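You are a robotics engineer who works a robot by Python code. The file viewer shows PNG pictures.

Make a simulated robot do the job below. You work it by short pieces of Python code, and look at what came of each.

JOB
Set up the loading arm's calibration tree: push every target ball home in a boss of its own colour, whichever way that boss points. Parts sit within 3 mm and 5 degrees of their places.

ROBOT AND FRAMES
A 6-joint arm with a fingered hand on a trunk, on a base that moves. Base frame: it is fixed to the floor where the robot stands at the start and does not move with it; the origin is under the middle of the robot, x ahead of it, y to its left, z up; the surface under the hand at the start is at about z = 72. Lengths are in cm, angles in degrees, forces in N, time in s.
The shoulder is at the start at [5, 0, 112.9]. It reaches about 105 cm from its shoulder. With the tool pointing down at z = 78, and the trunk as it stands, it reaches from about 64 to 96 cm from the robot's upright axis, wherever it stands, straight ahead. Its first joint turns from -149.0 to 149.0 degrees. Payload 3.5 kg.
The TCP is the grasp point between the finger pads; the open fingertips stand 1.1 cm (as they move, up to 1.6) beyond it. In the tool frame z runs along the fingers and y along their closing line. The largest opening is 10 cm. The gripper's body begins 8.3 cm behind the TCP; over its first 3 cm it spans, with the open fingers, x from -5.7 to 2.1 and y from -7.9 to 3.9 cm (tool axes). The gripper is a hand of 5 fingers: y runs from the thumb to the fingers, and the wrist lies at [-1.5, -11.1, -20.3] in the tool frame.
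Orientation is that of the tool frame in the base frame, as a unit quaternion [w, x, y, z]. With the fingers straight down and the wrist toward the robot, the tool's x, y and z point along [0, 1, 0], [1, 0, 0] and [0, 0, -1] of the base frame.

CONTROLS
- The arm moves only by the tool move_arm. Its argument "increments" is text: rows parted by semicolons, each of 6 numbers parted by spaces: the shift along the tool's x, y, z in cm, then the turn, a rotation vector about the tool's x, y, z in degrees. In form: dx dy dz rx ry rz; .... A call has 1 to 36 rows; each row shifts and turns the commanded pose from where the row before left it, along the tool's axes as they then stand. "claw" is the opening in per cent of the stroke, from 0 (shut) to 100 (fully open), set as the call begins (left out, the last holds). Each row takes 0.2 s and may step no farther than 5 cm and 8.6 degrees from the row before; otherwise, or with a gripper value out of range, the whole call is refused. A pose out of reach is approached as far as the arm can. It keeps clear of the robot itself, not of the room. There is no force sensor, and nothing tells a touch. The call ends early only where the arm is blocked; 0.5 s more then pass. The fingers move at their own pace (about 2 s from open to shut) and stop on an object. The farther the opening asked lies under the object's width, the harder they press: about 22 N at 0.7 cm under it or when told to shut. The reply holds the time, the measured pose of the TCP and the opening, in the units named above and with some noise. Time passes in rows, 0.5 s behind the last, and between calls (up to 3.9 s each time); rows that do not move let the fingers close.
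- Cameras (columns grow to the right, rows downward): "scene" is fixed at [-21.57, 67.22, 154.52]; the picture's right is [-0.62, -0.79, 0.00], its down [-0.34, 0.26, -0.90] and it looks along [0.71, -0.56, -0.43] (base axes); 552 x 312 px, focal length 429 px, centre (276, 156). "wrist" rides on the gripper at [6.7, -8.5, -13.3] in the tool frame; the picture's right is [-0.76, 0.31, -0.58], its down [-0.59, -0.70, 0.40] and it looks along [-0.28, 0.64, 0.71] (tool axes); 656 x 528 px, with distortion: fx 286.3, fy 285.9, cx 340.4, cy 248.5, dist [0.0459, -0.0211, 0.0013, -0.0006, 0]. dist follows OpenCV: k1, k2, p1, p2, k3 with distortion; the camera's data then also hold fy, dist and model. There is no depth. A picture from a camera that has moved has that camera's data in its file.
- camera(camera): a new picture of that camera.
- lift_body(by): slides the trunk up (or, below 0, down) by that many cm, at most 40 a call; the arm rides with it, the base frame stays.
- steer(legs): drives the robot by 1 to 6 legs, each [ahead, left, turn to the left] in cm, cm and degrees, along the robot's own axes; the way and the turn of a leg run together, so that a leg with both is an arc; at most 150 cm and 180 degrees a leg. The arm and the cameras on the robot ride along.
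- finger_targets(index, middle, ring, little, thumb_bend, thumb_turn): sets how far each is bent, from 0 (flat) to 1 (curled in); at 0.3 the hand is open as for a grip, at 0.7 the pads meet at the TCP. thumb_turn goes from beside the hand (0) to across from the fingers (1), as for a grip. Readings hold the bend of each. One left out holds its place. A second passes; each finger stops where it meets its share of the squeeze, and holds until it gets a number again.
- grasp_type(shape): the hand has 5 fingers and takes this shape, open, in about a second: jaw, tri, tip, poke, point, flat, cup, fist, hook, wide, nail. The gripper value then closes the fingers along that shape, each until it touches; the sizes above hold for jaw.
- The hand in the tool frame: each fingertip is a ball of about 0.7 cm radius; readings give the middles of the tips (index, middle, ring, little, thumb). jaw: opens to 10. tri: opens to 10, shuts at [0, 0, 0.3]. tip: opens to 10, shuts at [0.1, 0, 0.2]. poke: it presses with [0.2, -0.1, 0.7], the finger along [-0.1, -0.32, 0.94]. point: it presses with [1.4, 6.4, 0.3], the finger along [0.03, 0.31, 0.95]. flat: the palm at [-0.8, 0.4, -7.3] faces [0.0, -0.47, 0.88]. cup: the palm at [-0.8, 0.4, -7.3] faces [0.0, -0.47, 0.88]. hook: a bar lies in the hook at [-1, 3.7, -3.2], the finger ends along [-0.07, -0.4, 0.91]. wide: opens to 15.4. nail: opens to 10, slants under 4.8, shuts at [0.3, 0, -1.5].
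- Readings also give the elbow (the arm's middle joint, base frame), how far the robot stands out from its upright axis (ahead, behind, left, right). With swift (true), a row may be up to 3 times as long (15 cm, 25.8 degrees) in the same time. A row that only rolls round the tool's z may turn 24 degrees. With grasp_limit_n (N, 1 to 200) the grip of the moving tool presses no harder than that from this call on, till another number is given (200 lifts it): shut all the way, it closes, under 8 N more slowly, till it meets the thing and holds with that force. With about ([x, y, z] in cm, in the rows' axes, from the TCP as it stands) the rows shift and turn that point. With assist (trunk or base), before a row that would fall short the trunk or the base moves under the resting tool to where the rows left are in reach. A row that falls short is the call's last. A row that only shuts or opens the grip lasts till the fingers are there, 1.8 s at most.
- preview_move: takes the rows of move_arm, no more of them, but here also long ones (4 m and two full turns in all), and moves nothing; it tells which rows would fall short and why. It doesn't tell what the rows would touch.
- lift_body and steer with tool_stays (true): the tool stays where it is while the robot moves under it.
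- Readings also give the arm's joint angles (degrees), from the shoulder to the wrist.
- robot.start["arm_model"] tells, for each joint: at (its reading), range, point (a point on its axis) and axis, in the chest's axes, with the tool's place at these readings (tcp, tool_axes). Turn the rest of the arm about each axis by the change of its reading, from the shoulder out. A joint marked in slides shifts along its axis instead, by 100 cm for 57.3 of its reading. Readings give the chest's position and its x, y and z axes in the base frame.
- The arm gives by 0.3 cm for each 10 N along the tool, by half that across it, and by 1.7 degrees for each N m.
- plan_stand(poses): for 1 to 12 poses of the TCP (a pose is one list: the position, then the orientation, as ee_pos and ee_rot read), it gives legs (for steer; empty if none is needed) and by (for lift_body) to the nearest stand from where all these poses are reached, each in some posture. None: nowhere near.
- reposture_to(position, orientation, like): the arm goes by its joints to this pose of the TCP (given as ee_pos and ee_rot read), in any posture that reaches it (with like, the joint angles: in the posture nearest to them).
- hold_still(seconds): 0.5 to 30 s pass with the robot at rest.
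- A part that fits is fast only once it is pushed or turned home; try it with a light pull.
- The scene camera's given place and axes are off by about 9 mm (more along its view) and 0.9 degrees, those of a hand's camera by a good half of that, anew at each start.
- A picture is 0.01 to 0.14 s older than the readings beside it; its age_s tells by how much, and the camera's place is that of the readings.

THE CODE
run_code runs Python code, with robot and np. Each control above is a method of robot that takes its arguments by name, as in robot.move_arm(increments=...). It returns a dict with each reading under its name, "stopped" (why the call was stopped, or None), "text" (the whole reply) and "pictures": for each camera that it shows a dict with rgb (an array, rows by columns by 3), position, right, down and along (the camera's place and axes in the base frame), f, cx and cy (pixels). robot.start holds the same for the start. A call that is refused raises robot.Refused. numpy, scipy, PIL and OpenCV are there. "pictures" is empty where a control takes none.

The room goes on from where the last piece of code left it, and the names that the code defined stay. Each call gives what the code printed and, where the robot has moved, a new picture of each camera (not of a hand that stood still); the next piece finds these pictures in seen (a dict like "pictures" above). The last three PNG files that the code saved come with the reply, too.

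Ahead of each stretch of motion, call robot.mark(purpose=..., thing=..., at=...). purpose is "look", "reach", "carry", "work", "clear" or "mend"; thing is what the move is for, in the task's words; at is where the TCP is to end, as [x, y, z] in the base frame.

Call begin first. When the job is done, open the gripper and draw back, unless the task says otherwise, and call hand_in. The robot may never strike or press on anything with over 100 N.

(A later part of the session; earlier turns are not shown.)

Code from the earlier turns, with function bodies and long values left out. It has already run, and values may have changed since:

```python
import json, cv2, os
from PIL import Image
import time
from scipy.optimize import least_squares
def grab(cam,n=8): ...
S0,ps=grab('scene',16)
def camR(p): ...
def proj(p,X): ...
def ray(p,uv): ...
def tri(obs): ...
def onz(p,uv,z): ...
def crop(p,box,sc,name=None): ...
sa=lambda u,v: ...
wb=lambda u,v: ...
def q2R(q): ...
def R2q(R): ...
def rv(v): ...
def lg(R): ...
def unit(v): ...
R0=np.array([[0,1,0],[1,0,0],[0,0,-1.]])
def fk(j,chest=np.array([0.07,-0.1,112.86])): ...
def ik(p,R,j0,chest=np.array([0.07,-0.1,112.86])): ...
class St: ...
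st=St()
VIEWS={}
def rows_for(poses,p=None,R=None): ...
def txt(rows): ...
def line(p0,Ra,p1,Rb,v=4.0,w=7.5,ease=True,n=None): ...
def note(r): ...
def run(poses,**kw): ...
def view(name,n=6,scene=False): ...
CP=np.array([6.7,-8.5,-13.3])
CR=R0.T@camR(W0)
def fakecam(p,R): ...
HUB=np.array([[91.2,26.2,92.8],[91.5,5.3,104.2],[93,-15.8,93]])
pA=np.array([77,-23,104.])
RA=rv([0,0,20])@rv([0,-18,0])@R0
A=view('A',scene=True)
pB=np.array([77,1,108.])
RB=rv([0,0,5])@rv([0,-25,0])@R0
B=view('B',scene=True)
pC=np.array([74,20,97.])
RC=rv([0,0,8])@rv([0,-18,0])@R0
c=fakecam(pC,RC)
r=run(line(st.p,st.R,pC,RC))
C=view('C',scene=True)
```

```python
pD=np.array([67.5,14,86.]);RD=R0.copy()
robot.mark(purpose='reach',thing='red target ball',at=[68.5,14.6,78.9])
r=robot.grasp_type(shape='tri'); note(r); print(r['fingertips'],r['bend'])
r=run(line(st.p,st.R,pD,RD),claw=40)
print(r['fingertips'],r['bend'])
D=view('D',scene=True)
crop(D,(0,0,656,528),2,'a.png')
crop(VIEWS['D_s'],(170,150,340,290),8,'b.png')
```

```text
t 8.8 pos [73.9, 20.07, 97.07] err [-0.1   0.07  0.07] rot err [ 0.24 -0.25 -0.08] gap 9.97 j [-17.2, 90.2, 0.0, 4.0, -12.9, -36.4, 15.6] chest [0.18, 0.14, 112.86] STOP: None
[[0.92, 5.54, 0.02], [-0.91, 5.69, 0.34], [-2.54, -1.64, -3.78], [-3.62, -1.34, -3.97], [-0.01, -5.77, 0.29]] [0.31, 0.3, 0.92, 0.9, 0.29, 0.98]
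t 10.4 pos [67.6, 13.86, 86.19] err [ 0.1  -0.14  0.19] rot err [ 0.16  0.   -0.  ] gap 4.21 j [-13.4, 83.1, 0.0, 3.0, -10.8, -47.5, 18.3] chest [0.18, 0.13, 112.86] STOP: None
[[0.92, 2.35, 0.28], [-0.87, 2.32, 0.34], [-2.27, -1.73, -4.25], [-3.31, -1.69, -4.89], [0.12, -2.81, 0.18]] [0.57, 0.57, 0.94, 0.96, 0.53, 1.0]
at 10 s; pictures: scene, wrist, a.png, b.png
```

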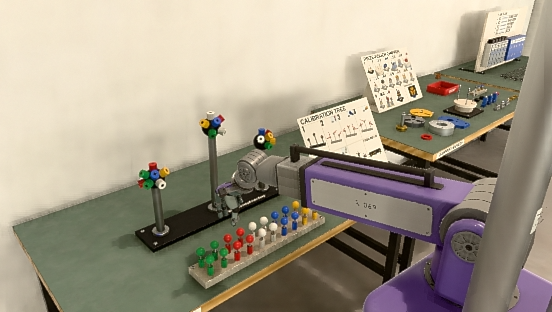

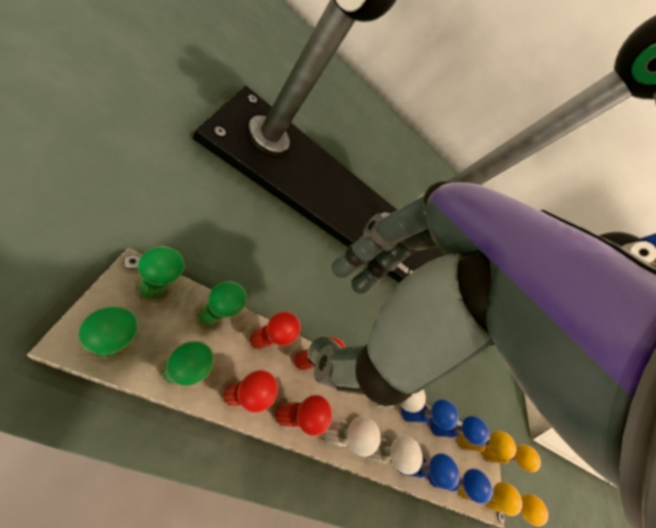

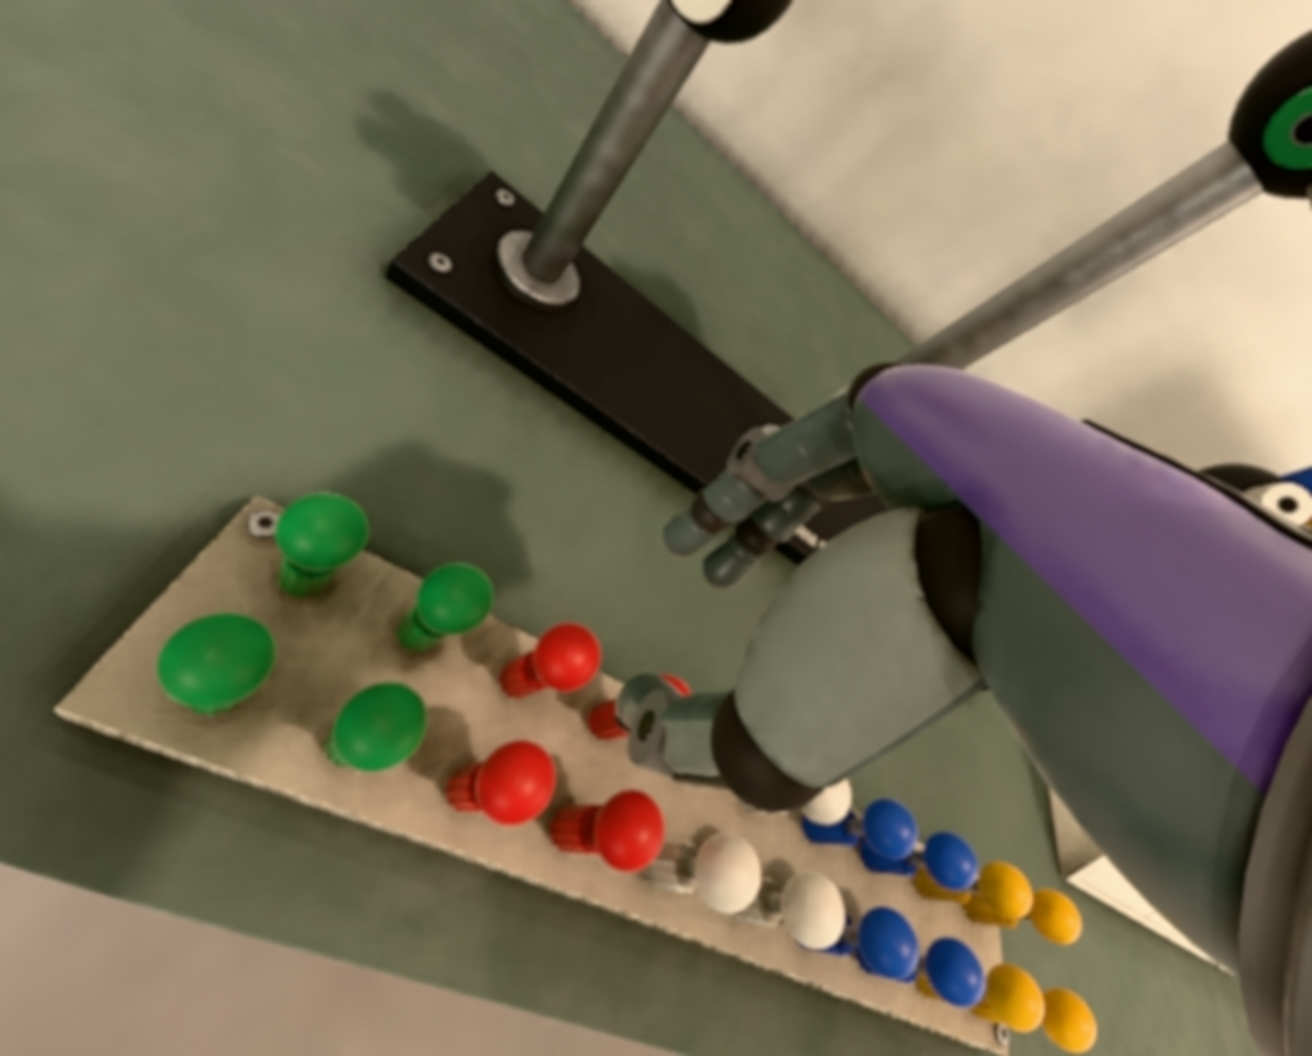

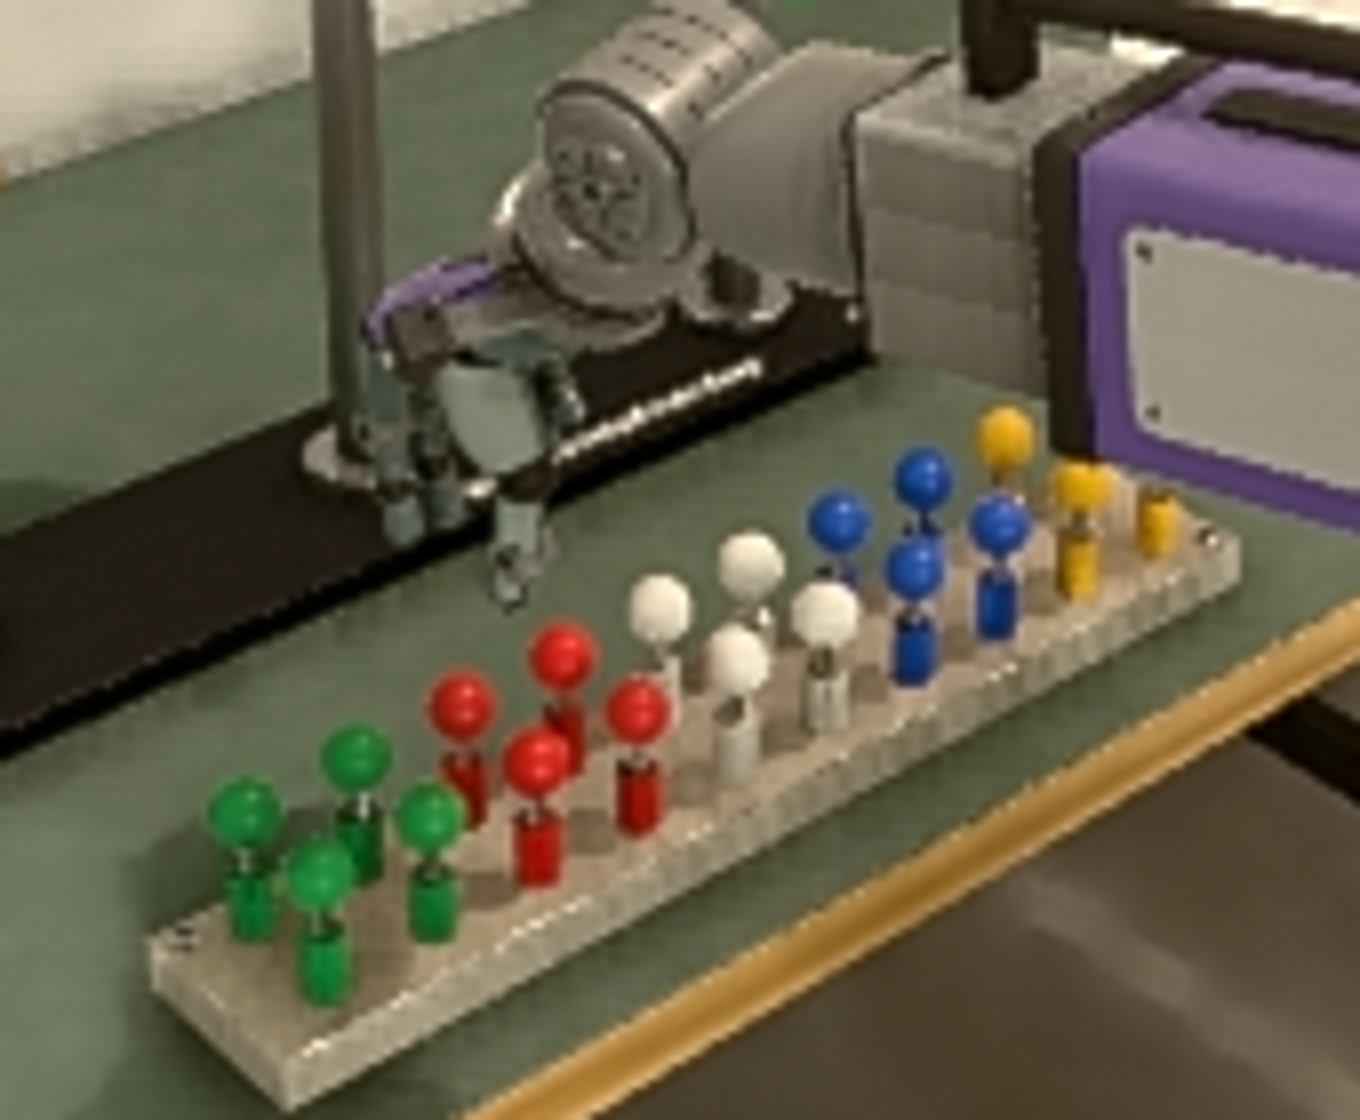

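```python
for k in ['w0','A','B','C','D']:
    p=VIEWS[k]; pf,Rf=fk(p['j'],p['chest'])
    print(k,p['eR'].T@(p['position']-p['ee']),lg((p['eR']@CR).T@camR(p)), 'fk-ee',pf-p['ee'], lg(Rf.T@p['eR']))
def z(sc,ox=0,oy=0): return lambda u,v:np.array([ox+(u+.5)/sc-.5,oy+(v+.5)/sc-.5])
x2=z(2);x35=z(3.5);sL=z(14,130,150);sM=z(14,185,102);sR=z(14,238,118);s5=z(5,110,80)
OB={'A':{'Rw':x2(557,453),'Rb0':x2(630,452),'Ry0':x2(609,502),'Rr':x2(660,513),'Rg':x2(544,535),'Ry1':x2(613,564),'Mw1':x2(378,114),'Mr':x2(485,75),'sRf':x2(449,720),'sRb':x2(516,649),'b_1_9':x2(107,928)},
'B':{'Lb':x2(48,291),'Lr0':x2(158,270),'Ly':x2(156,360),'Lw':x2(25,385),'My':x2(579,379),'Mw0':x2(668,393),'Mb':x2(640,443),'Mg':x2(539,483),'Mw1':x2(618,540),'sRf':x2(620,947)},
'C':{'Lb':x2(626,370),'Lg1':x2(546,373),'Lw':x2(593,449),'Ly':x2(686,427),'Lr0':x2(680,342),'Lg0':x2(601,316),'sLb':x2(437,517),'sLf':x2(366,591),'sRf':x2(900,955),'Rg':x2(1103,874),'b_1_0':x2(190,970),'sk0':x2(127,933)},
'D':{'sLb':x2(505,197),'sLf':x2(440,262),'Rw':x2(1288,505),'sk0':x2(264,523),'b_1_0':x2(322,532),'b_1_1':x2(455,598),'b_0_0':x2(216,662),'b_0_1':x2(379,727),'b_1_2':x2(567,657),'b_0_2':x2(516,782),'b_0_3':x2(629,831),'b_0_4':x2(728,873),'b_0_5':x2(814,911),'b_1_6':x2(890,828),'b_1_7':x2(950,860),'b_0_6':x2(887,943),'b_0_7':x2(955,972),'b_1_8':x2(1003,893),'b_1_9':x2(1056,917),'b_0_8':x2(1014,998),'b_0_9':x2(1069,1020)},
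'w0':{'Rw':x35(463,328),'Rb0':x35(564,313),'Ry0':x35(541,385),'Rr':x35(634,395),'Rg':x35(490,432),'Ry1':x35(594,462),'Rb1':x35(643,447),'sRf':x35(537,678),'sRb':x35(615,601),'b_1_9':x35(201,805),'b_1_8':x35(93,752),'b_0_9':x35(119,876)},
's0':{'Lr0':sL(320,190),'Lg0':sL(152,327),'Lb':sL(348,333),'Ly':sL(513,285),'Lg1':sL(228,502),'Lw':sL(455,495),'Lr1':sL(130,485),'Mw0':sM(355,146),'My':sM(240,287),'Mb':sM(452,257),'Mg':sM(385,478),'Mw1':sM(562,420),'Mr':sM(525,208),'Rb0':sR(330,152),'Rw':sR(320,292),'Ry0':sR(455,243),'Rg':sR(458,405),'sLb':s5(162,755),'sLf':s5(228,818),'sRf':s5(838,547),
 'b_1_0':s5(453,857),'b_1_1':s5(522,822),'b_0_0':s5(500,895),'b_0_1':s5(570,859),'b_1_2':s5(588,791),'b_1_3':s5(651,760),'b_0_2':s5(636,826),'b_0_3':s5(697,793),'b_1_4':s5(712,729),'b_1_5':s5(769,703),'b_0_4':s5(760,762),'b_0_5':s5(815,733),'b_1_6':s5(825,676),'b_1_7':s5(877,648),'b_0_6':s5(871,704),'b_0_7':s5(924,678),'b_1_8':s5(928,623),'b_1_9':s5(977,600),'b_0_8':s5(974,653),'b_0_9':s5(1026,627)}}
from collections import Counter
cnt=Counter(n for v in OB.values() for n in v); names=[n for n in cnt if cnt[n]>=2]
X0=np.array([tri([(VIEWS[k],OB[k][n]) for k in OB if n in OB[k]])[0] for n in names])
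def ortho(M): U,_,V=np.linalg.svd(M); return U@V
def adj(p,d):
    q={k:v for k,v in p.items() if k!='rgb'}; M=ortho(camR(p)); q['position']=p['position']+M@d[:3]; M=M@rv(d[3:6]); q['right'],q['down'],q['along']=M.T; return q
wk=['w0','A','B','C','D']
def cams(x):
    c={k:adj(VIEWS[k],x[:6]+x[12+6*i:18+6*i]) for i,k in enumerate(wk)}; c['s0']=adj(S0,x[6:12]); return c
def f(x):
    c=cams(x);X=x[42:].reshape(-1,3);r=[]
    for k in OB:
        ns=[n for n in OB[k] if n in names]
        r.append((proj(c[k],X[[names.index(n) for n in ns]])-np.array([OB[k][n] for n in ns])).ravel()/0.4)
    r+= [x[:6]/0.35,x[6:12]/0.7,x[12:42]/np.tile([.03]*3+[.05]*3,5)]
    return np.concatenate(r)
sol=least_squares(f,np.r_[np.zeros(42),X0.ravel()],loss='soft_l1')
print(sol.x[:12]);print(sol.x[12:42].reshape(-1,6)); print(np.sqrt(np.mean(sol.fun**2)))
PT=dict(zip(names,sol.x[42:].reshape(-1,3)))
for n in sorted(PT): print(n,PT[n])
```

```text
w0 [  6.7   -8.42 -13.08] [ 0. -0.  0.] fk-ee [0.071 0.012 0.1  ] [ 0.016  0.033 -0.01 ]
A [  6.709  -8.627 -13.313] [-0.008  0.073 -0.155] fk-ee [-0.149  0.036  0.085] [-0.089  0.151  0.037]
B [  6.507  -8.567 -13.228] [0.156 0.015 0.127] fk-ee [-0.01  -0.024  0.024] [ 0.187 -0.101 -0.019]
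C [  6.743  -8.472 -13.194] [ 0.079  0.057 -0.019] fk-ee [0.201 0.129 0.123] [ 0.124 -0.024  0.006]
D [  6.67   -8.587 -13.176] [ 0.088 -0.025  0.069] fk-ee [0.025 0.078 0.009] [ 0.049 -0.099 -0.102]
[-0.073 -0.169 -0.325 -0.172  0.36  -0.083  0.406  0.258  0.389  0.134  0.257 -0.651]
[[ 0.003 -0.004 -0.004  0.02   0.003 -0.003]
 [-0.008  0.011  0.005 -0.018 -0.     0.001]
 [-0.004 -0.009 -0.005  0.005 -0.017  0.018]
 [ 0.02   0.002 -0.001 -0.004  0.04  -0.014]
 [-0.01  -0.001  0.003 -0.006 -0.013 -0.003]]
0.43654252853729897
Lb [85.942 26.468 96.307]
Lg0 [89.39  29.314 96.004]
Lg1 [86.396 29.262 93.058]
Lr0 [89.374 25.496 97.945]
Lw [84.668 25.131 92.665]
Ly [86.853 22.49  95.863]
Mb [ 87.512   4.157 107.341]
Mg [ 86.894   6.456 102.796]
Mr [ 90.231   0.64  106.95 ]
Mw0 [ 91.155   4.405 108.966]
Mw1 [ 86.971   1.842 102.968]
My [ 89.953   8.133 106.894]
Rb0 [ 92.508 -16.36   97.75 ]
Rg [ 87.716 -16.806  92.758]
Rr [ 92.724 -20.228  96.245]
Rw [ 89.433 -13.895  95.919]
Ry0 [ 89.161 -17.918  96.455]
Ry1 [ 89.923 -20.592  93.231]
b_0_0 [62.097 23.075 79.319]
b_0_1 [62.458 18.532 79.373]
b_0_2 [62.877 13.862 79.235]
b_0_3 [63.155  9.374 79.428]
b_0_4 [63.56   4.637 79.286]
b_0_5 [63.842  0.228 79.504]
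b_0_6 [64.211 -4.347 79.379]
b_0_7 [64.581 -8.989 79.381]
b_0_8 [ 64.89  -13.468  79.416]
b_0_9 [ 65.293 -18.296  79.377]
b_1_0 [66.58  23.438 79.227]
b_1_1 [66.93  18.852 79.345]
b_1_2 [67.282 14.2   79.253]
b_1_6 [68.705 -4.271 79.231]
b_1_7 [69.031 -8.74  79.312]
b_1_8 [ 69.271 -13.391  79.198]
b_1_9 [ 69.661 -17.93   79.393]
sLb [93.302 30.054 73.877]
sLf [84.898 29.382 73.853]
sRb [ 96.877 -20.334  74.162]
sRf [ 88.616 -20.974  73.949]
sk0 [67.544 25.737 74.44 ]
at 10 s; pictures: none, as the robot has not moved
```

```python
src=r'''
from scipy.ndimage import map_coordinates, gaussian_filter, gaussian_filter1d
from PIL import ImageDraw
def nrm(v): return v/np.linalg.norm(v,axis=-1,keepdims=True)
def dirv(az,el):
    az=np.radians(az);el=np.radians(el); return np.stack([-np.cos(el)*np.cos(az),np.cos(el)*np.sin(az),np.sin(el)],-1)
def azel(d): d=unit(d); return np.array([np.degrees(np.arctan2(d[1],-d[0])),np.degrees(np.arcsin(d[2]))])
# primitives: (name, kind, A, D, L, r, colour); kind 0 sphere, 1 solid cylinder (sides), 2 circle at A+L*D
def pack(P): return dict(n=[p[0] for p in P],k=np.array([p[1] for p in P]),A=np.array([p[2] for p in P],float),D=np.array([p[3] for p in P],float),L=np.array([p[4] for p in P],float),r=np.array([p[5] for p in P],float),c=[p[6] for p in P])
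REFV=unit([0.83,0.31,-0.46])
def spts(G,C,idx,a,b):
    k=G['k'][idx];A=G['A'][idx];D=G['D'][idx];L=G['L'][idx][:,None];r=G['r'][idx][:,None];a=a[:,None];b=b[:,None]
    v=C-A;dist=np.linalg.norm(v,axis=1,keepdims=True);w=v/dist
    e1=nrm(np.cross(w,[0.31,0.9,0.3]));e2=np.cross(w,e1);s=np.minimum(r/dist,.99)
    n0=w*s+np.sqrt(1-s*s)*(np.cos(a)*e1+np.sin(a)*e2);X0=A+r*n0;T0=-np.sin(a)*e1+np.cos(a)*e2
    vp=v-(v*D).sum(1,keepdims=True)*D;dp=np.linalg.norm(vp,axis=1,keepdims=True)+1e-9;u=vp/dp;s=np.minimum(r/dp,.999)
    n1=u*s+b*np.sqrt(1-s*s)*np.cross(D,u);X1=A+D*L*a+r*n1
    e1=nrm(np.cross(D,[0.31,0.9,0.3]));e2=np.cross(D,e1);n2=np.cos(a)*e1+np.sin(a)*e2;X2=A+D*L+r*n2;T2=-np.sin(a)*e1+np.cos(a)*e2
    k=k[:,None];sel=lambda x,y,z:np.where(k==0,x,np.where(k==1,y,z))
    return sel(X0,X1,X2),sel(T0,D,T2),sel(n0,n1,n2)
def cast(G,C,d,shr=0.0):
    best=np.full(len(d),1e9);bi=np.full(len(d),-1)
    for i in range(len(G['k'])):
        k=G['k'][i]
        if k==2: continue
        o=C-G['A'][i];r=G['r'][i]-shr
        if k==0:
            B=d@o;q=B*B-(o@o-r*r);t=np.where(q>0,-B-np.sqrt(np.abs(q)),1e9)
        else:
            D=G['D'][i];od=o@D;dd=d@D;op=o-od*D;a=1-dd*dd+1e-12;B=d@op;q=B*B-a*(op@op-r*r);sq=np.sqrt(np.abs(q))
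            t0=(-B-sq)/a;t1=(-B+sq)/a;dd=np.where(np.abs(dd)<1e-9,1e-9,dd)
            s0=(shr-od)/dd;s1=(G['L'][i]-shr-od)/dd;lo=np.maximum(t0,np.minimum(s0,s1));hi=np.minimum(t1,np.maximum(s0,s1))
            t=np.where((q>0)&(lo<hi),lo,1e9)
        t=np.where(t>0,t,1e9);m=t<best;best[m]=t[m];bi[m]=i
    return best,bi
def colok(c,rgb):
    R,Gc,B=rgb.T+1.0
    if c=='r': return (R>1.9*Gc)&(R>60)
    if c=='g': return (Gc>1.5*R)&(Gc>35)
    if c=='b': return (B>1.35*R)&(B>1.15*Gc)
    if c=='y': return (R>2.0*B)&(Gc>1.5*B)&(R>90)&(Gc>0.5*R)&(R>Gc)
    if c=='w': return (R>120)&(B>0.62*R)&(R>Gc*.97)&(R>B)
    if c=='k': return rgb.max(1)<60
    return np.ones(len(R),bool)
def samples(G,cam,only=None,step=2.0,mask=None,shape=None):
    C=cam['position'];I=[];a=[];b=[]
    for i in range(len(G['k'])):
        if G['c'][i] is None or (only is not None and not only(G['n'][i])): continue
        c=G['A'][i]+G['D'][i]*G['L'][i]*(G['k'][i]>0);zc=(c-C)@cam['along']
        if zc<3 or zc<0.45*np.linalg.norm(c-C): continue
        sc=cam['f']/zc
        if G['k'][i]==1:
            n=int(np.clip(G['L'][i]*sc/step,2,40));t=(np.arange(n)+.5)/n;I+=[i]*(2*n);a+=[*t,*t];b+=[1]*n+[-1]*n
        else:
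            n=int(np.clip(2*np.pi*G['r'][i]*sc/step,8,90));I+=[i]*n;a+=list(np.arange(n)*2*np.pi/n);b+=[0]*n
    if not I: return None
    I=np.array(I);a=np.array(a,float);b=np.array(b,float)
    X,T,N=spts(G,C,I,a,b);v=X-C;dist=np.linalg.norm(v,axis=1);t,_=cast(G,C,v/dist[:,None],0.012)
    ok=(t>dist-0.03)&(v@cam['along']>0.45*dist)
    uv=proj(cam,X);t2=nrm(proj(cam,X+0.01*T)-uv+1e-12);n2=np.c_[t2[:,1],-t2[:,0]]
    sg=np.sign(((proj(cam,X+0.01*N)-uv)*n2).sum(1));n2*=sg[:,None]
    H,W=shape
    ok&=(uv[:,0]>5)&(uv[:,0]<W-6)&(uv[:,1]>5)&(uv[:,1]<H-6)
    if mask is not None: ok&=~mask[np.clip(uv[:,1].round().astype(int),0,H-1),np.clip(uv[:,0].round().astype(int),0,W-1)]
    return dict(I=I[ok],a=a[ok],b=b[ok],uv=uv[ok],n=n2[ok],v=nrm(v[ok]))
def measure(G,cam,img,only=None,rng=2.5,mask=None,sep=2.6,gmin=9,step=2.0):
    S=samples(G,cam,only,step,mask,img.shape[:2])
    if S is None or len(S['I'])==0: return None
    uv,n=S['uv'],S['n'];tg=np.c_[-n[:,1],n[:,0]]
    ss=np.arange(-rng-3,rng+3.01,0.25);P=uv[:,None]+n[:,None]*ss[None,:,None]
    prof=np.stack([map_coordinates(img[...,c],[P[...,1],P[...,0]],order=3,prefilter=False,mode='nearest') for c in range(3)],-1)
    g=np.gradient(prof,0.25,axis=1);gm=np.linalg.norm(g,axis=2)
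    cols=np.array([G['c'][i] for i in S['I']]); hole=cols=='h'
    gm[hole]=np.maximum(g[hole].sum(2)/1.73,0)
    w=gm*(np.abs(ss)<=rng)*np.exp(-0.5*(ss/(rng*1.2))**2);j=w.argmax(1);ar=np.arange(len(j))
    for _ in range(4):
        j=np.clip(j+(gm[ar,j+1]>gm[ar,j])*1-((gm[ar,j-1]>gm[ar,j])&(gm[ar,j+1]<=gm[ar,j]))*1,2,len(ss)-3)
    y0,y1,y2=gm[ar,j-1],gm[ar,j],gm[ar,j+1];off=ss[j]+0.25*0.5*(y0-y2)/np.minimum(y0-2*y1+y2,-1e-6)
    ok=(y1>=y0)&(y1>=y2)&(np.abs(off)<rng)&(y1>gmin)
    ins=prof[ar,np.clip(j-8,0,len(ss)-1)]
    for c in set(cols):
        m=cols==c; ok[m]&=colok(c,ins[m])
    dd=uv[None]-uv[:,None];dn=(dd*n[:,None]).sum(2);dt=(dd*tg[:,None]).sum(2)
    near=((np.abs(dn)<sep)&(np.abs(dt)<1.3)&(S['I'][None]!=S['I'][:,None])).any(1);ok&=~near
    S['m']=uv+n*off[:,None];S['w']=np.clip(y1/35,0.25,1.0);S['off']=off
    return {k:v[ok] for k,v in S.items()}
def eres(G,cam,S):
    X,_,_=spts(G,cam['position'],S['I'],S['a'],S['b']);return ((proj(cam,X)-S['m'])*S['n']).sum(1)
def overlay(G,cam,img,box,sc,S=None,only=None):
    im=Image.fromarray(np.clip(img,0,255).astype(np.uint8)).crop(box);im=im.resize((im.width*sc,im.height*sc),Image.BICUBIC);d=ImageDraw.Draw(im)
    Q=samples(G,cam,only,1.0,None,img.shape[:2])
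    if Q is not None:
        for u,v in (Q['uv']-box[:2]+.5)*sc: d.ellipse((u-1,v-1,u+1,v+1),fill=(0,255,255))
    if S is not None:
        for u,v in (S['m']-box[:2]+.5)*sc: d.ellipse((u-1.5,v-1.5,u+1.5,v+1.5),fill=(255,0,255))
    return im
def tile(ims,name,cols=3):
    w=max(i.width for i in ims);h=max(i.height for i in ims);o=Image.new('RGB',(w*min(cols,len(ims)),h*((len(ims)+cols-1)//cols)))
    for k,i in enumerate(ims): o.paste(i,(w*(k%cols),h*(k//cols)))
    o.save(name)
def boxat(cam,X,h):
    u,v=proj(cam,X)[0].round().astype(int); return (u-h,v-h,u+h,v+h)
'''
open('edge.py','w').write(src); exec(src)
def f(x):
    return [np.linalg.norm(PT[n]-x[3*'LMR'.index(n[0]):][:3])-x[9] for n in PT if n[0] in 'LMR']
so=least_squares(f,np.r_[HUB.ravel(),4.6]);print(so.x,so.fun)
HUB=so.x[:9].reshape(3,3)
BO={n:azel(PT[n]-HUB['LMR'.index(n[0])]) for n in sorted(PT) if n[0] in 'LMR'}
for n in BO: print(n,BO[n])
c0=cams(sol.x)
for n,k in(('Lr1','s0'),('Rb1','w0')):
    d=ray(c0[k],OB[k][n])[0];o=c0[k]['position']-HUB['LMR'.index(n[0])];B_=d@o;q=B_*B_-(o@o-so.x[9]**2)
    print(n,q,[azel(o+d*(-B_+sg*np.sqrt(max(q,0)))) for sg in(-1,1)])
```

```text
[ 89.401  25.503  93.146  90.97    4.362 104.112  92.404 -16.537  93.111   4.787] [ 0.08  -0.143  0.071  0.066 -0.079 -0.032  0.076 -0.048 -0.003  0.013  0.004 -0.016  0.009  0.071 -0.051 -0.019  0.026 -0.023]
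Lb [15.592 41.366]
Lg0 [89.837 36.871]
Lg1 [51.364 -1.039]
Lr0 [-14.69   89.668]
Lw [-4.488 -5.782]
Ly [-49.778  34.56 ]
Mb [-3.393 42.997]
Mg [ 27.197 -16.016]
Mr [-78.778  36.792]
Mw0 [166.807  87.762]
Mw1 [-32.215 -13.602]
My [74.909 35.465]
Rb0 [120.53   87.466]
Rg [-3.279 -4.3  ]
Rr [-94.957  40.228]
Rw [41.644 35.235]
Ry0 [-23.069  43.5  ]
Ry1 [-58.542   1.449]
Lr1 1.1255950377053523 [array([89.404, -7.519]), array([112.627, -19.73 ])]
Rb1 1.7889544977433616 [array([-94.318,   2.347]), array([-117.479,  -20.854])]
at 10 s; pictures: none, as the robot has not moved
```

```python
src=r'''
from scipy.ndimage import spline_filter
from scipy.sparse import lil_matrix
UP=np.array([0,0,1.])
def prep(p):
    if 'img' not in p:
        im=p['rgb'].astype(np.float32)
        p['img']=np.stack([spline_filter(gaussian_filter(im[...,c],0.5),3) for c in range(3)],-1).astype(np.float32)
    return p['img']
def tang(d):
    e1=unit(np.cross(d,[0.31,0.9,0.3]) if abs(d@unit([0.31,0.9,0.3]))<.9 else np.cross(d,UP));return e1,np.cross(d,e1)
BN=sorted(BO); BD0={n:dirv(*BO[n]) for n in BN}; BT={n:tang(BD0[n]) for n in BN}
SL=[(r,c) for r in(0,1) for c in range(10)]; SCOL='ggrrwwbbyy'
def bdir(M,n): t=np.radians(M['d'+n]); return unit(BD0[n]+t[0]*BT[n][0]+t[1]*BT[n][1])
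def hubc(M,n): return M['hub'+n[0]]
def slot(M,rc):
    a=np.radians(M['rack'][3]); ex=np.array([np.cos(a),np.sin(a),0]);ey=np.array([-np.sin(a),np.cos(a),0])
    return M['rack'][:3]+ex*(rc[0]-.5)*M['rack'][4]-ey*(rc[1]-4.5)*M['rack'][5]
def tprims(M,name,c,d,col,pin=True):
    # c: ball centre, d: unit vector from the ball toward the pin
    rb,h0,h1,rbar,Lt,rp,rn=M['tg']
    P=[(name+'.ball',0,c,d,0,rb,col),(name+'.bar',1,c+d*h0,d,h1-h0,rbar,col),(name+'.barlo',2,c,d,h1,rbar,col),(name+'.neck',1,c,d,h0,rn,None)]
    if pin: P+=[(name+'.pin',1,c+d*h1,d,Lt-h1,rp,None)]
    return P
def prims(M,state):
    P=[];rh,Lb,rb,ro,rpost,rfl=M['dim']
    for h in 'LMR':
        c=M['hub'+h];P.append((h+'.hub',0,c,UP,0,rh,'k'));f=M['fl'+h]
        P.append((h+'.post',1,f,unit(c-f),np.linalg.norm(c-f),rpost,'x'));P.append((h+'.fl',2,f,UP,0,rfl,'x'))
    for n in BN:
        c=hubc(M,n);d=bdir(M,n);L=Lb+M['l'+n][0]
        P+=[(n+'.side',1,c,d,L,rb,n[1]),(n+'.rim',2,c,d,L,rb,n[1]),(n+'.hole',2,c,d,L,ro,None if n in state['in'] else 'h')]
    for rc in SL:
        nm='b_%d_%d'%rc
        if rc in state['out']: P+=[(q[0],2,q[2],q[3],0,0.01,None) for q in tprims(M,nm,slot(M,rc),-UP,None,False)]
        else: P+=tprims(M,nm,slot(M,rc)+M[nm],-UP,SCOL[rc[1]],False)
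    for n in BN:
        if n in state['in']:
            d=bdir(M,n);P+=tprims(M,'t'+n,hubc(M,n)+d*(Lb+M['tg'][2])+M['t'+n],-d,n[1],False)
    return P
def geo(M,state,extra=()): return pack(prims(M,state)+list(extra))
def camof(M,k,d=None):
    p=VIEWS[k];q={a:p[a] for a in('f','fy','cx','cy','dist') if a in p}
    if 'ee' in p:
        d=M.get('v'+k,np.zeros(6)) if d is None else d
        Rt=p['eR']@rv(d[3:]);pt=p['ee']+p['eR']@d[:3]
        q['tp'],q['tR']=pt,Rt
        q['position']=pt+Rt@(CP+M['he'][:3]);Mx=Rt@CRo@rv(M['he'][3:])
        q['f']=p['f']*(1+M['fw'][0]);q['fy']=p['fy']*(1+M['fw'][0])
    else:
        q['position']=S0['position']+M['sc'][:3];Mx=SRo@rv(M['sc'][3:6])
    q['right'],q['down'],q['along']=Mx.T;return q
'''
open('model.py','w').write(src)
BO['Lr1']=np.array([89.4,-7.5]);BO['Rb1']=np.array([-94.3,2.3])
exec(src)
CRo=ortho(np.mean([VIEWS[k]['eR'].T@camR(VIEWS[k]) for k in wk],0));SRo=ortho(camR(S0));CP=np.array([6.68,-8.52,-13.25])
M={'he':np.r_[CRo@sol.x[:3],sol.x[3:6]],'sc':np.r_[SRo@sol.x[6:9],sol.x[9:12]],'fw':np.zeros(1),'dim':np.array([2.6,4.79,1.1,0.4,1.0,2.2]),'tg':np.array([1.2,2.3,5.0,0.75,6.4,0.3,0.3]),
'rack':np.array([65.9,2.6,79.32,4.35,4.45,4.6])}
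for i,h in enumerate('LMR'): M['hub'+h]=HUB[i].copy();M['fl'+h]=np.r_[HUB[i][:2],74.4]
for n in BN: M['d'+n]=np.zeros(2);M['l'+n]=np.zeros(1);M['t'+n]=np.zeros(3)
for rc in SL: M['b_%d_%d'%rc]=np.zeros(3)
for k in wk: M['v'+k]=np.zeros(6)
ST0={'in':set(),'out':set()}
for k in VIEWS: VIEWS[k]['state']={'in':set(),'out':set()}
G=geo(M,ST0);ims=[]
for k,X in [('A',HUB[2]),('A',HUB[1]-[0,0,1]),('B',HUB[1]),('B',HUB[0]),('C',HUB[0]),('D',PT['b_1_1'])]:
    c=camof(M,k);ims.append(overlay(G,c,VIEWS[k]['rgb'],boxat(c,X,55),6))
tile(ims,'a.png')
c=camof(M,'s0');overlay(G,c,S0['rgb'],(125,100,335,295),8).save('b.png')
```

```text
at 10 s; pictures: a.png, b.png
```

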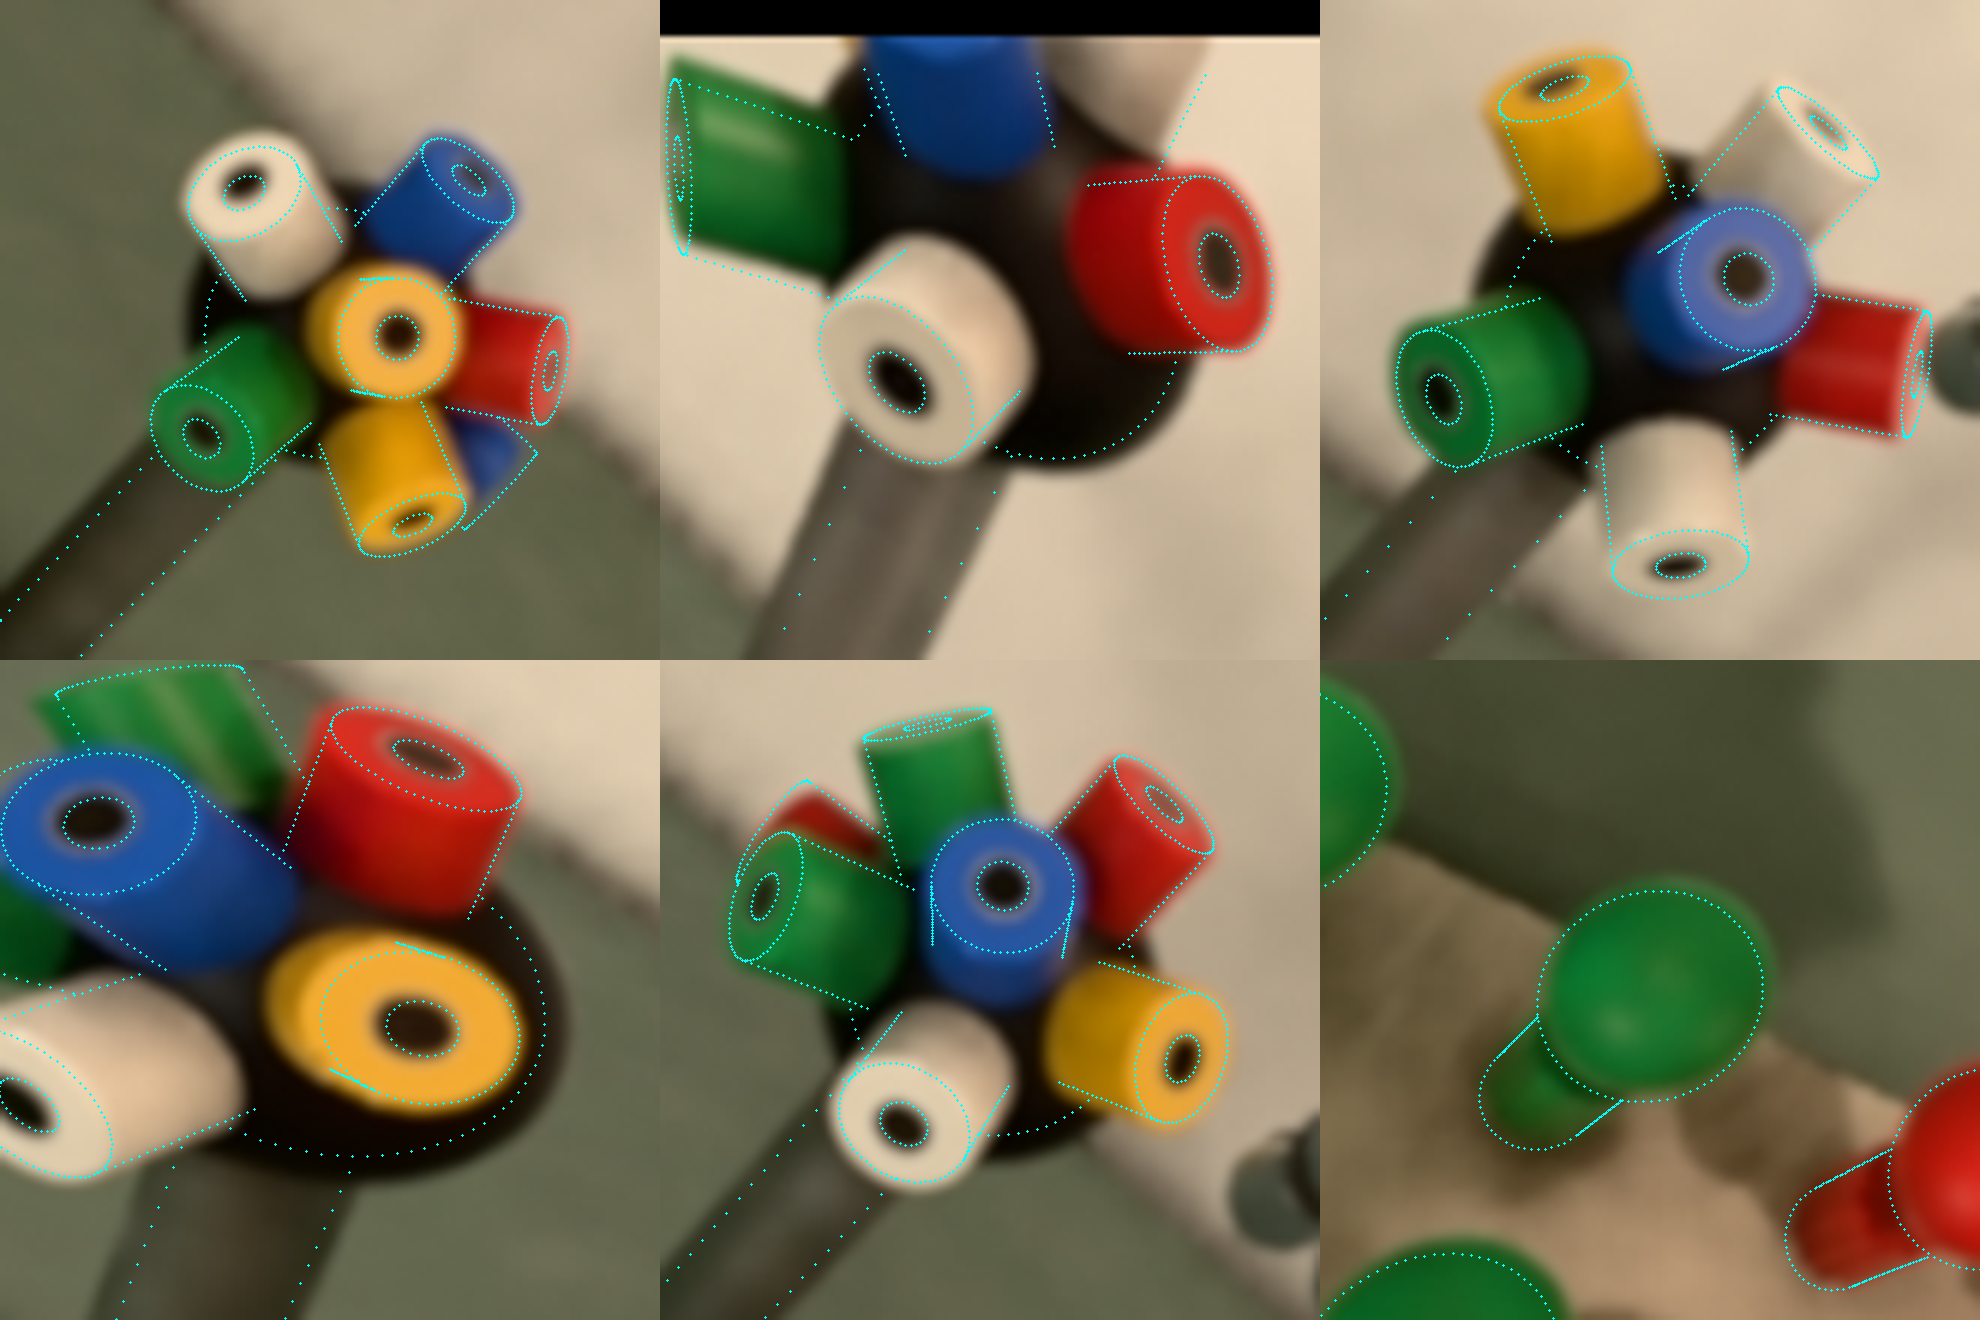

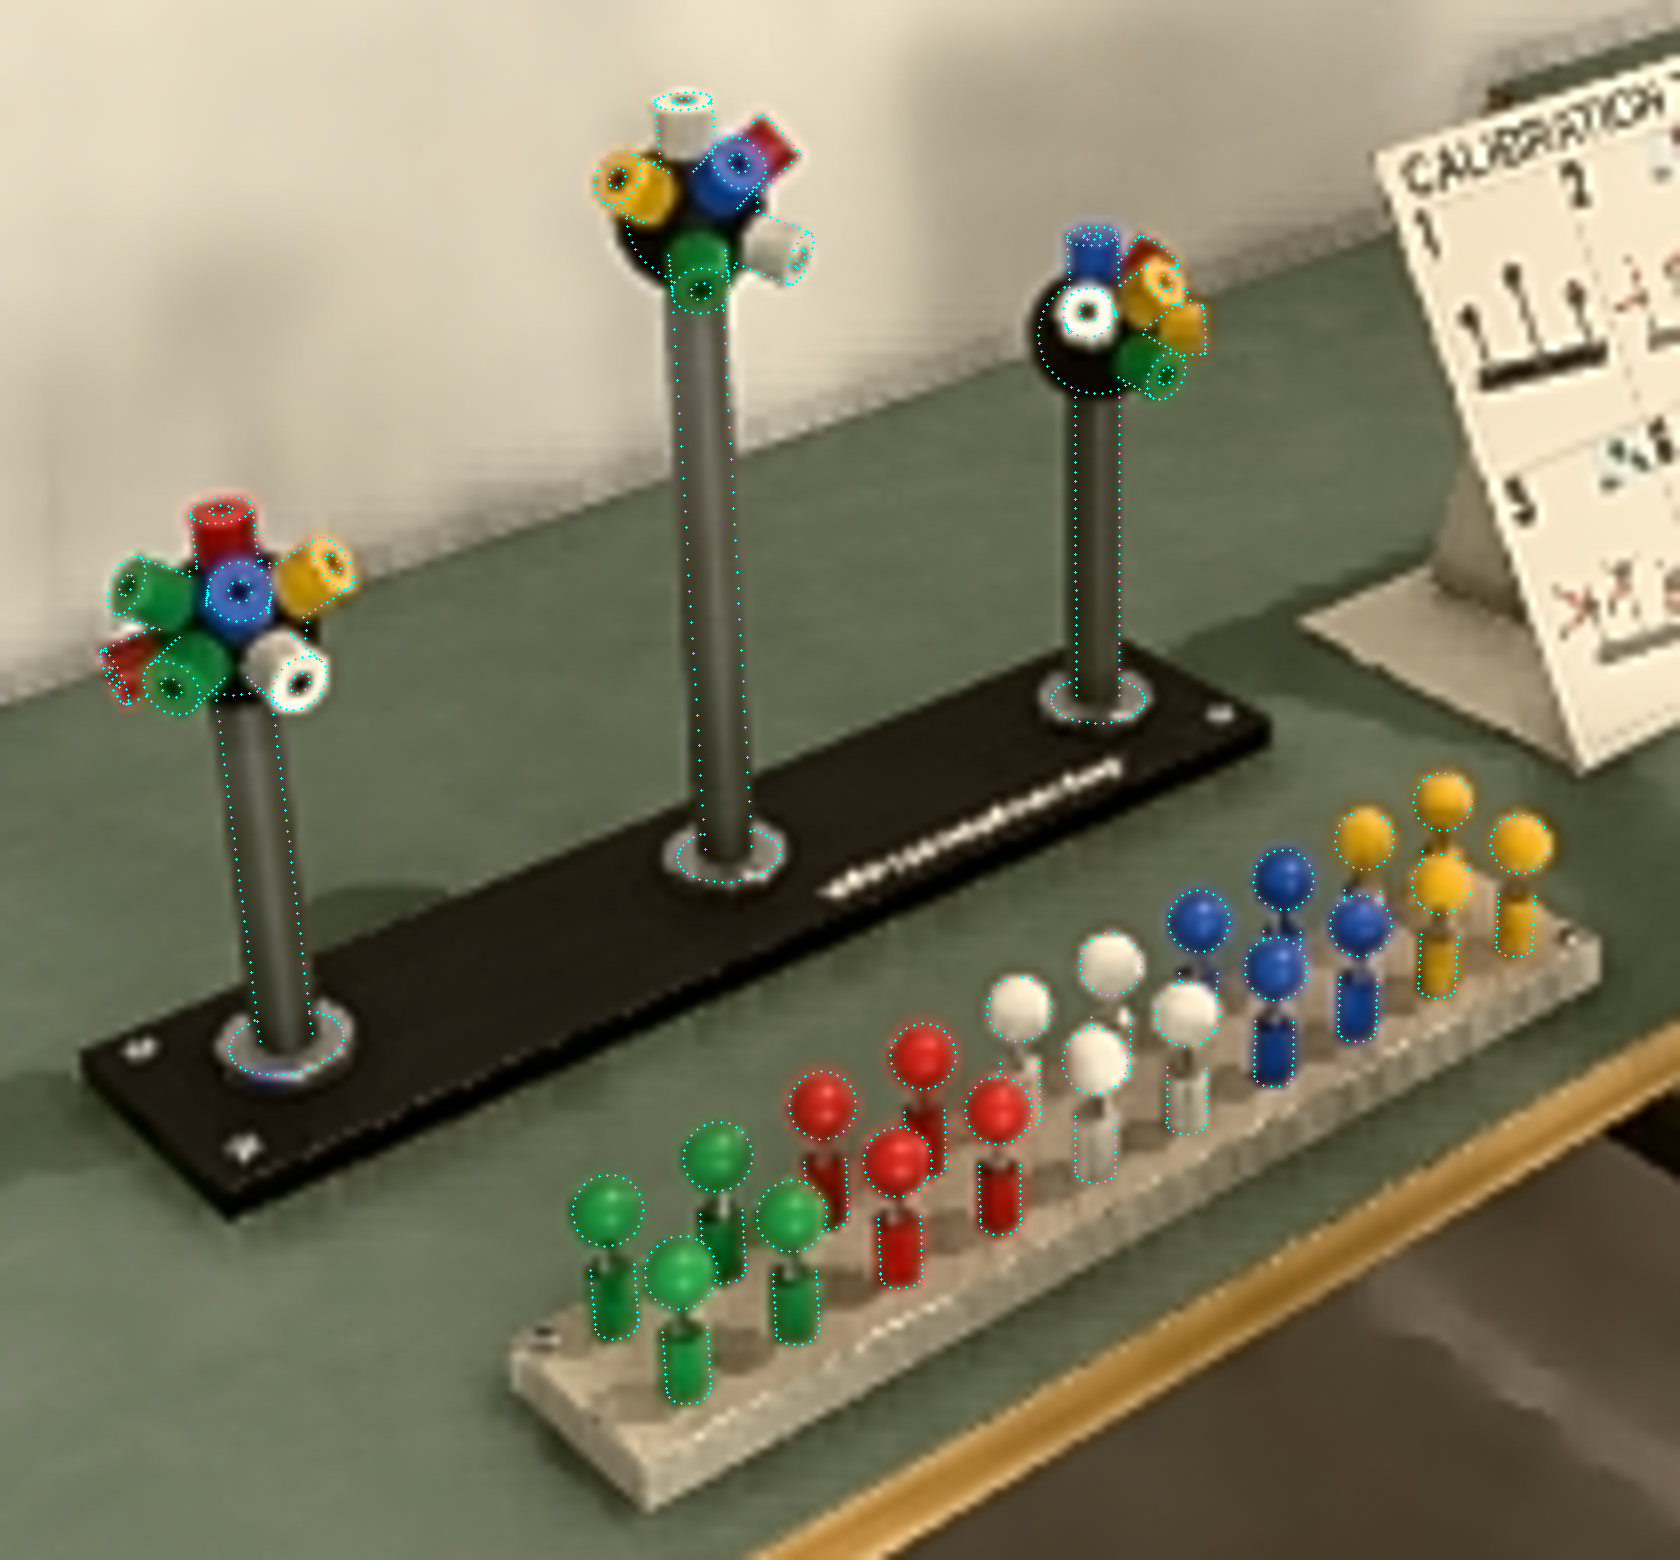

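```python
src=r'''
def handmask(k):
    p=VIEWS[k]
    if 'ee' not in p: return None
    m=np.zeros((528,656),np.uint8)
    cv2.fillPoly(m,[np.array([(656,260),(545,205),(460,178),(436,178),(420,195),(378,203),(362,232),(385,275),(392,288),(368,325),(350,350),(354,385),(375,408),(402,408),(492,348),(545,430),(600,480),(620,528),(656,528)],np.int32)],1)
    c=camof(M,k,np.zeros(6));T=proj(c,p['ee']+p['tips']@p['eR'].T)
    for i,e,w in((0,(400,228),30),(1,(420,245),28),(4,(375,372),50)):
        t=T[i]+(np.array([8,8]) if i==4 else 0);cv2.line(m,tuple(int(x) for x in t.round()),e,1,w)
    if p['tips'][2][1]>0: cv2.line(m,tuple(int(x) for x in T[2].round()),(430,250),1,26);cv2.circle(m,(322,420),32,1,-1)
    return m>0
def stkey(s): return (frozenset(s['in']),frozenset(s['out']))
def gn(resf,keys,M,prior,iters=3,loss=None,verbose=False):
    # resf(M,key)-> dict of residual blocks (only those that depend on key, all if key is None)
    for it in range(iters):
        r0=resf(M,None);off={};n=0
        for b in r0: off[b]=n;n+=len(r0[b])
        r=np.concatenate([r0[b] for b in r0]);cols=[(k,i) for k in keys for i in range(len(M[k])) if np.atleast_1d(np.broadcast_to(prior(k)[1],M[k].shape))[i]>0]
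        J=np.zeros((n,len(cols)),np.float32)
        for c,(k,i) in enumerate(cols):
            old=M[k][i];M[k][i]=old+1e-4;r1=resf(M,k);M[k][i]=old
            for b in r1: J[off[b]:off[b]+len(r1[b]),c]=(r1[b]-r0[b])/1e-4
        mu=np.array([np.broadcast_to(prior(k)[0],M[k].shape)[i] for k,i in cols]);sg=np.array([np.broadcast_to(prior(k)[1],M[k].shape)[i] for k,i in cols]);x=np.array([M[k][i] for k,i in cols])
        dx=np.zeros(len(cols));J=J.astype(float)
        for _ in range(4):
            rr=r+J@dx;w=1/(1+(rr/1.0)**2);H=(J*w[:,None]).T@J+np.diag(1/sg**2)
            dx=-np.linalg.solve(H,J.T@(w*r)+(x-mu)/sg**2)
        for (k,i),d in zip(cols,dx): M[k][i]+=d
    sd=np.sqrt(np.diag(np.linalg.inv(H)));SD={}
    for (k,i),v in zip(cols,sd): SD.setdefault(k,np.zeros(len(M[k])))[i]=v
    return SD
SIG=0.6
def prior(k):
    if k=='he': return 0,np.array([.35]*3+[.4]*3)
    if k=='sc': return 0,np.array([.8]*3+[.8]*3)
    if k=='fw': return 0,FWS
    if k[0]=='v': return 0,VS
    if k[:2]=='b_': return 0,np.array([.05,.05,.01])
    if k[0]=='l': return 0,0.01
    if k[0]=='t' and k!='tg': return 0,0.05
    if k=='tg': return M[k].copy(),np.array([1,1,1,1,0,0,0])
    return M[k].copy(),10.
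def ba(views,keys,outer=3,rng=2.5,MS=None,inner=1):
    for o in range(outer):
        MS={}
        for k in views:
            p=VIEWS[k];ex=p.get('extra',lambda c:())(camof(M,k))
            S=measure(geo(M,p['state'],ex),camof(M,k),prep(p),only=lambda n:n[:4]!='held',rng=rng,mask=handmask(k),sep=2.6 if 'ee' in p else 1.5)
            if S is not None and len(S['I']): MS[k]=S
        def resf(M,key):
            Gs={};out={}
            for k in MS:
                if key is not None and key[0]=='v' and key!='v'+k: continue
                sk=stkey(VIEWS[k]['state'])
                if sk not in Gs: Gs[sk]=geo(M,VIEWS[k]['state'])
                out[k]=eres(Gs[sk],camof(M,k),MS[k])*MS[k]['w']/SIG
            return out
        SD=gn(resf,keys,M,prior,inner)
    r=resf(M,None);print({k:(len(v),round(float(1.48*np.median(np.abs(v))*SIG),2)) for k,v in r.items()})
    return SD,MS
'''
open('ba.py','w').write(src);exec(src)
FWS=0.0;VS=np.array([.05]*3+[.1]*3)
M['dim']=np.array([2.95,4.79,1.2,0.36,1.25,2.6]);M['tg'][0]=1.25
allv=['s0']+wk
GK=['he','sc','dim','tg','rack']+['hub'+h for h in 'LMR']+['fl'+h for h in 'LMR']+['d'+n for n in BN]+['l'+n for n in BN]+['b_%d_%d'%rc for rc in SL]
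t0=time.time();SD,MS=ba(allv,GK+['v'+k for k in wk],outer=3,rng=4);SD,MS=ba(allv,GK+['v'+k for k in wk],outer=2,rng=2);print(time.time()-t0)
for k in ['he','sc','dim','tg','rack','hubL','hubM','hubR','flL','flM','flR']+['v'+k for k in wk]: print(k,M[k],SD[k])
for n in BN: print(n,azel(bdir(M,n)),SD['d'+n])
G=geo(M,ST0);ims=[]
for k,X in [('A',HUB[2]),('A',HUB[1]-[0,0,1]),('B',HUB[1]),('B',HUB[0]),('C',HUB[0]),('D',PT['b_1_1'])]:
    c=camof(M,k);ims.append(overlay(G,c,VIEWS[k]['rgb'],boxat(c,X,55),6,MS[k]))
tile(ims,'a.png')
```

```text
{'s0': (713, 0.3), 'w0': (432, 0.29), 'A': (771, 0.31), 'B': (748, 0.37), 'C': (586, 0.27), 'D': (1206, 0.32)}
{'s0': (723, 0.25), 'w0': (427, 0.29), 'A': (780, 0.3), 'B': (763, 0.35), 'C': (593, 0.26), 'D': (1203, 0.29)}
19.71079397201538
he [ 0.686 -0.132 -0.016 -0.353  0.227 -0.066] [0.199 0.114 0.154 0.102 0.067 0.065]
sc [ 0.7   -0.173 -0.024 -0.235  0.398 -0.82 ] [0.22  0.291 0.248 0.104 0.101 0.068]
dim [3.011 4.741 1.198 0.383 1.265 2.67 ] [0.007 0.011 0.003 0.005 0.004 0.006]
tg [1.208 2.301 4.99  0.785 6.4   0.3   0.3  ] [0.003 1.    0.022 0.005 0.    0.    0.   ]
rack [65.833  3.086 79.16   4.313  4.386  4.601] [0.126 0.198 0.166 0.09  0.024 0.006]
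hubL [89.193 25.891 92.852] [0.118 0.191 0.173]
hubM [ 90.822   4.967 103.814] [0.115 0.189 0.171]
hubR [ 92.334 -15.985  92.836] [0.126 0.189 0.176]
flL [89.188 25.939 74.361] [0.125 0.192 0.183]
flM [90.771  4.996 74.326] [0.128 0.19  0.182]
flR [ 92.346 -15.951  74.268] [0.139 0.19  0.186]
vw0 [-0.027  0.052  0.017 -0.063 -0.009 -0.013] [0.045 0.047 0.045 0.067 0.06  0.056]
vA [ 0.022 -0.054 -0.025  0.068 -0.105 -0.005] [0.039 0.044 0.032 0.059 0.055 0.05 ]
vB [-0.012 -0.01   0.041 -0.022  0.005  0.064] [0.031 0.04  0.035 0.058 0.054 0.052]
vC [-0.021  0.062 -0.031 -0.061  0.001 -0.001] [0.033 0.036 0.032 0.064 0.057 0.051]
vD [ 0.052 -0.053 -0.003  0.086  0.075 -0.023] [0.034 0.044 0.041 0.064 0.053 0.052]
Lb [16.197 42.72 ] [0.185 0.214]
Lg0 [86.417 37.593] [0.8   0.541]
Lg1 [52.363  0.193] [0.611 0.467]
Lr0 [147.109  88.739] [0.336 0.312]
Lr1 [101.98  -13.278] [1.655 0.738]
Lw [-4.227 -4.573] [0.263 0.171]
Ly [-49.88   35.563] [0.183 0.181]
Mb [-4.558 42.905] [0.242 0.239]
Mg [ 25.884 -14.774] [0.213 0.198]
Mr [-80.059  35.487] [0.322 0.253]
Mw0 [113.287  89.813] [0.45 0.37]
Mw1 [-34.22  -15.045] [0.289 0.225]
My [73.768 34.861] [0.303 0.667]
Rb0 [-113.348   89.815] [0.529 0.4  ]
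Rb1 [-92.844   3.995] [3.059 1.659]
Rg [-4.626 -4.843] [0.405 0.375]
Rr [-95.89   36.402] [0.908 0.423]
Rw [41.713 35.227] [0.292 0.317]
Ry0 [-24.76   42.435] [0.266 0.269]
Ry1 [-60.216  -0.335] [0.544 0.561]
at 10 s; pictures: a.png
```

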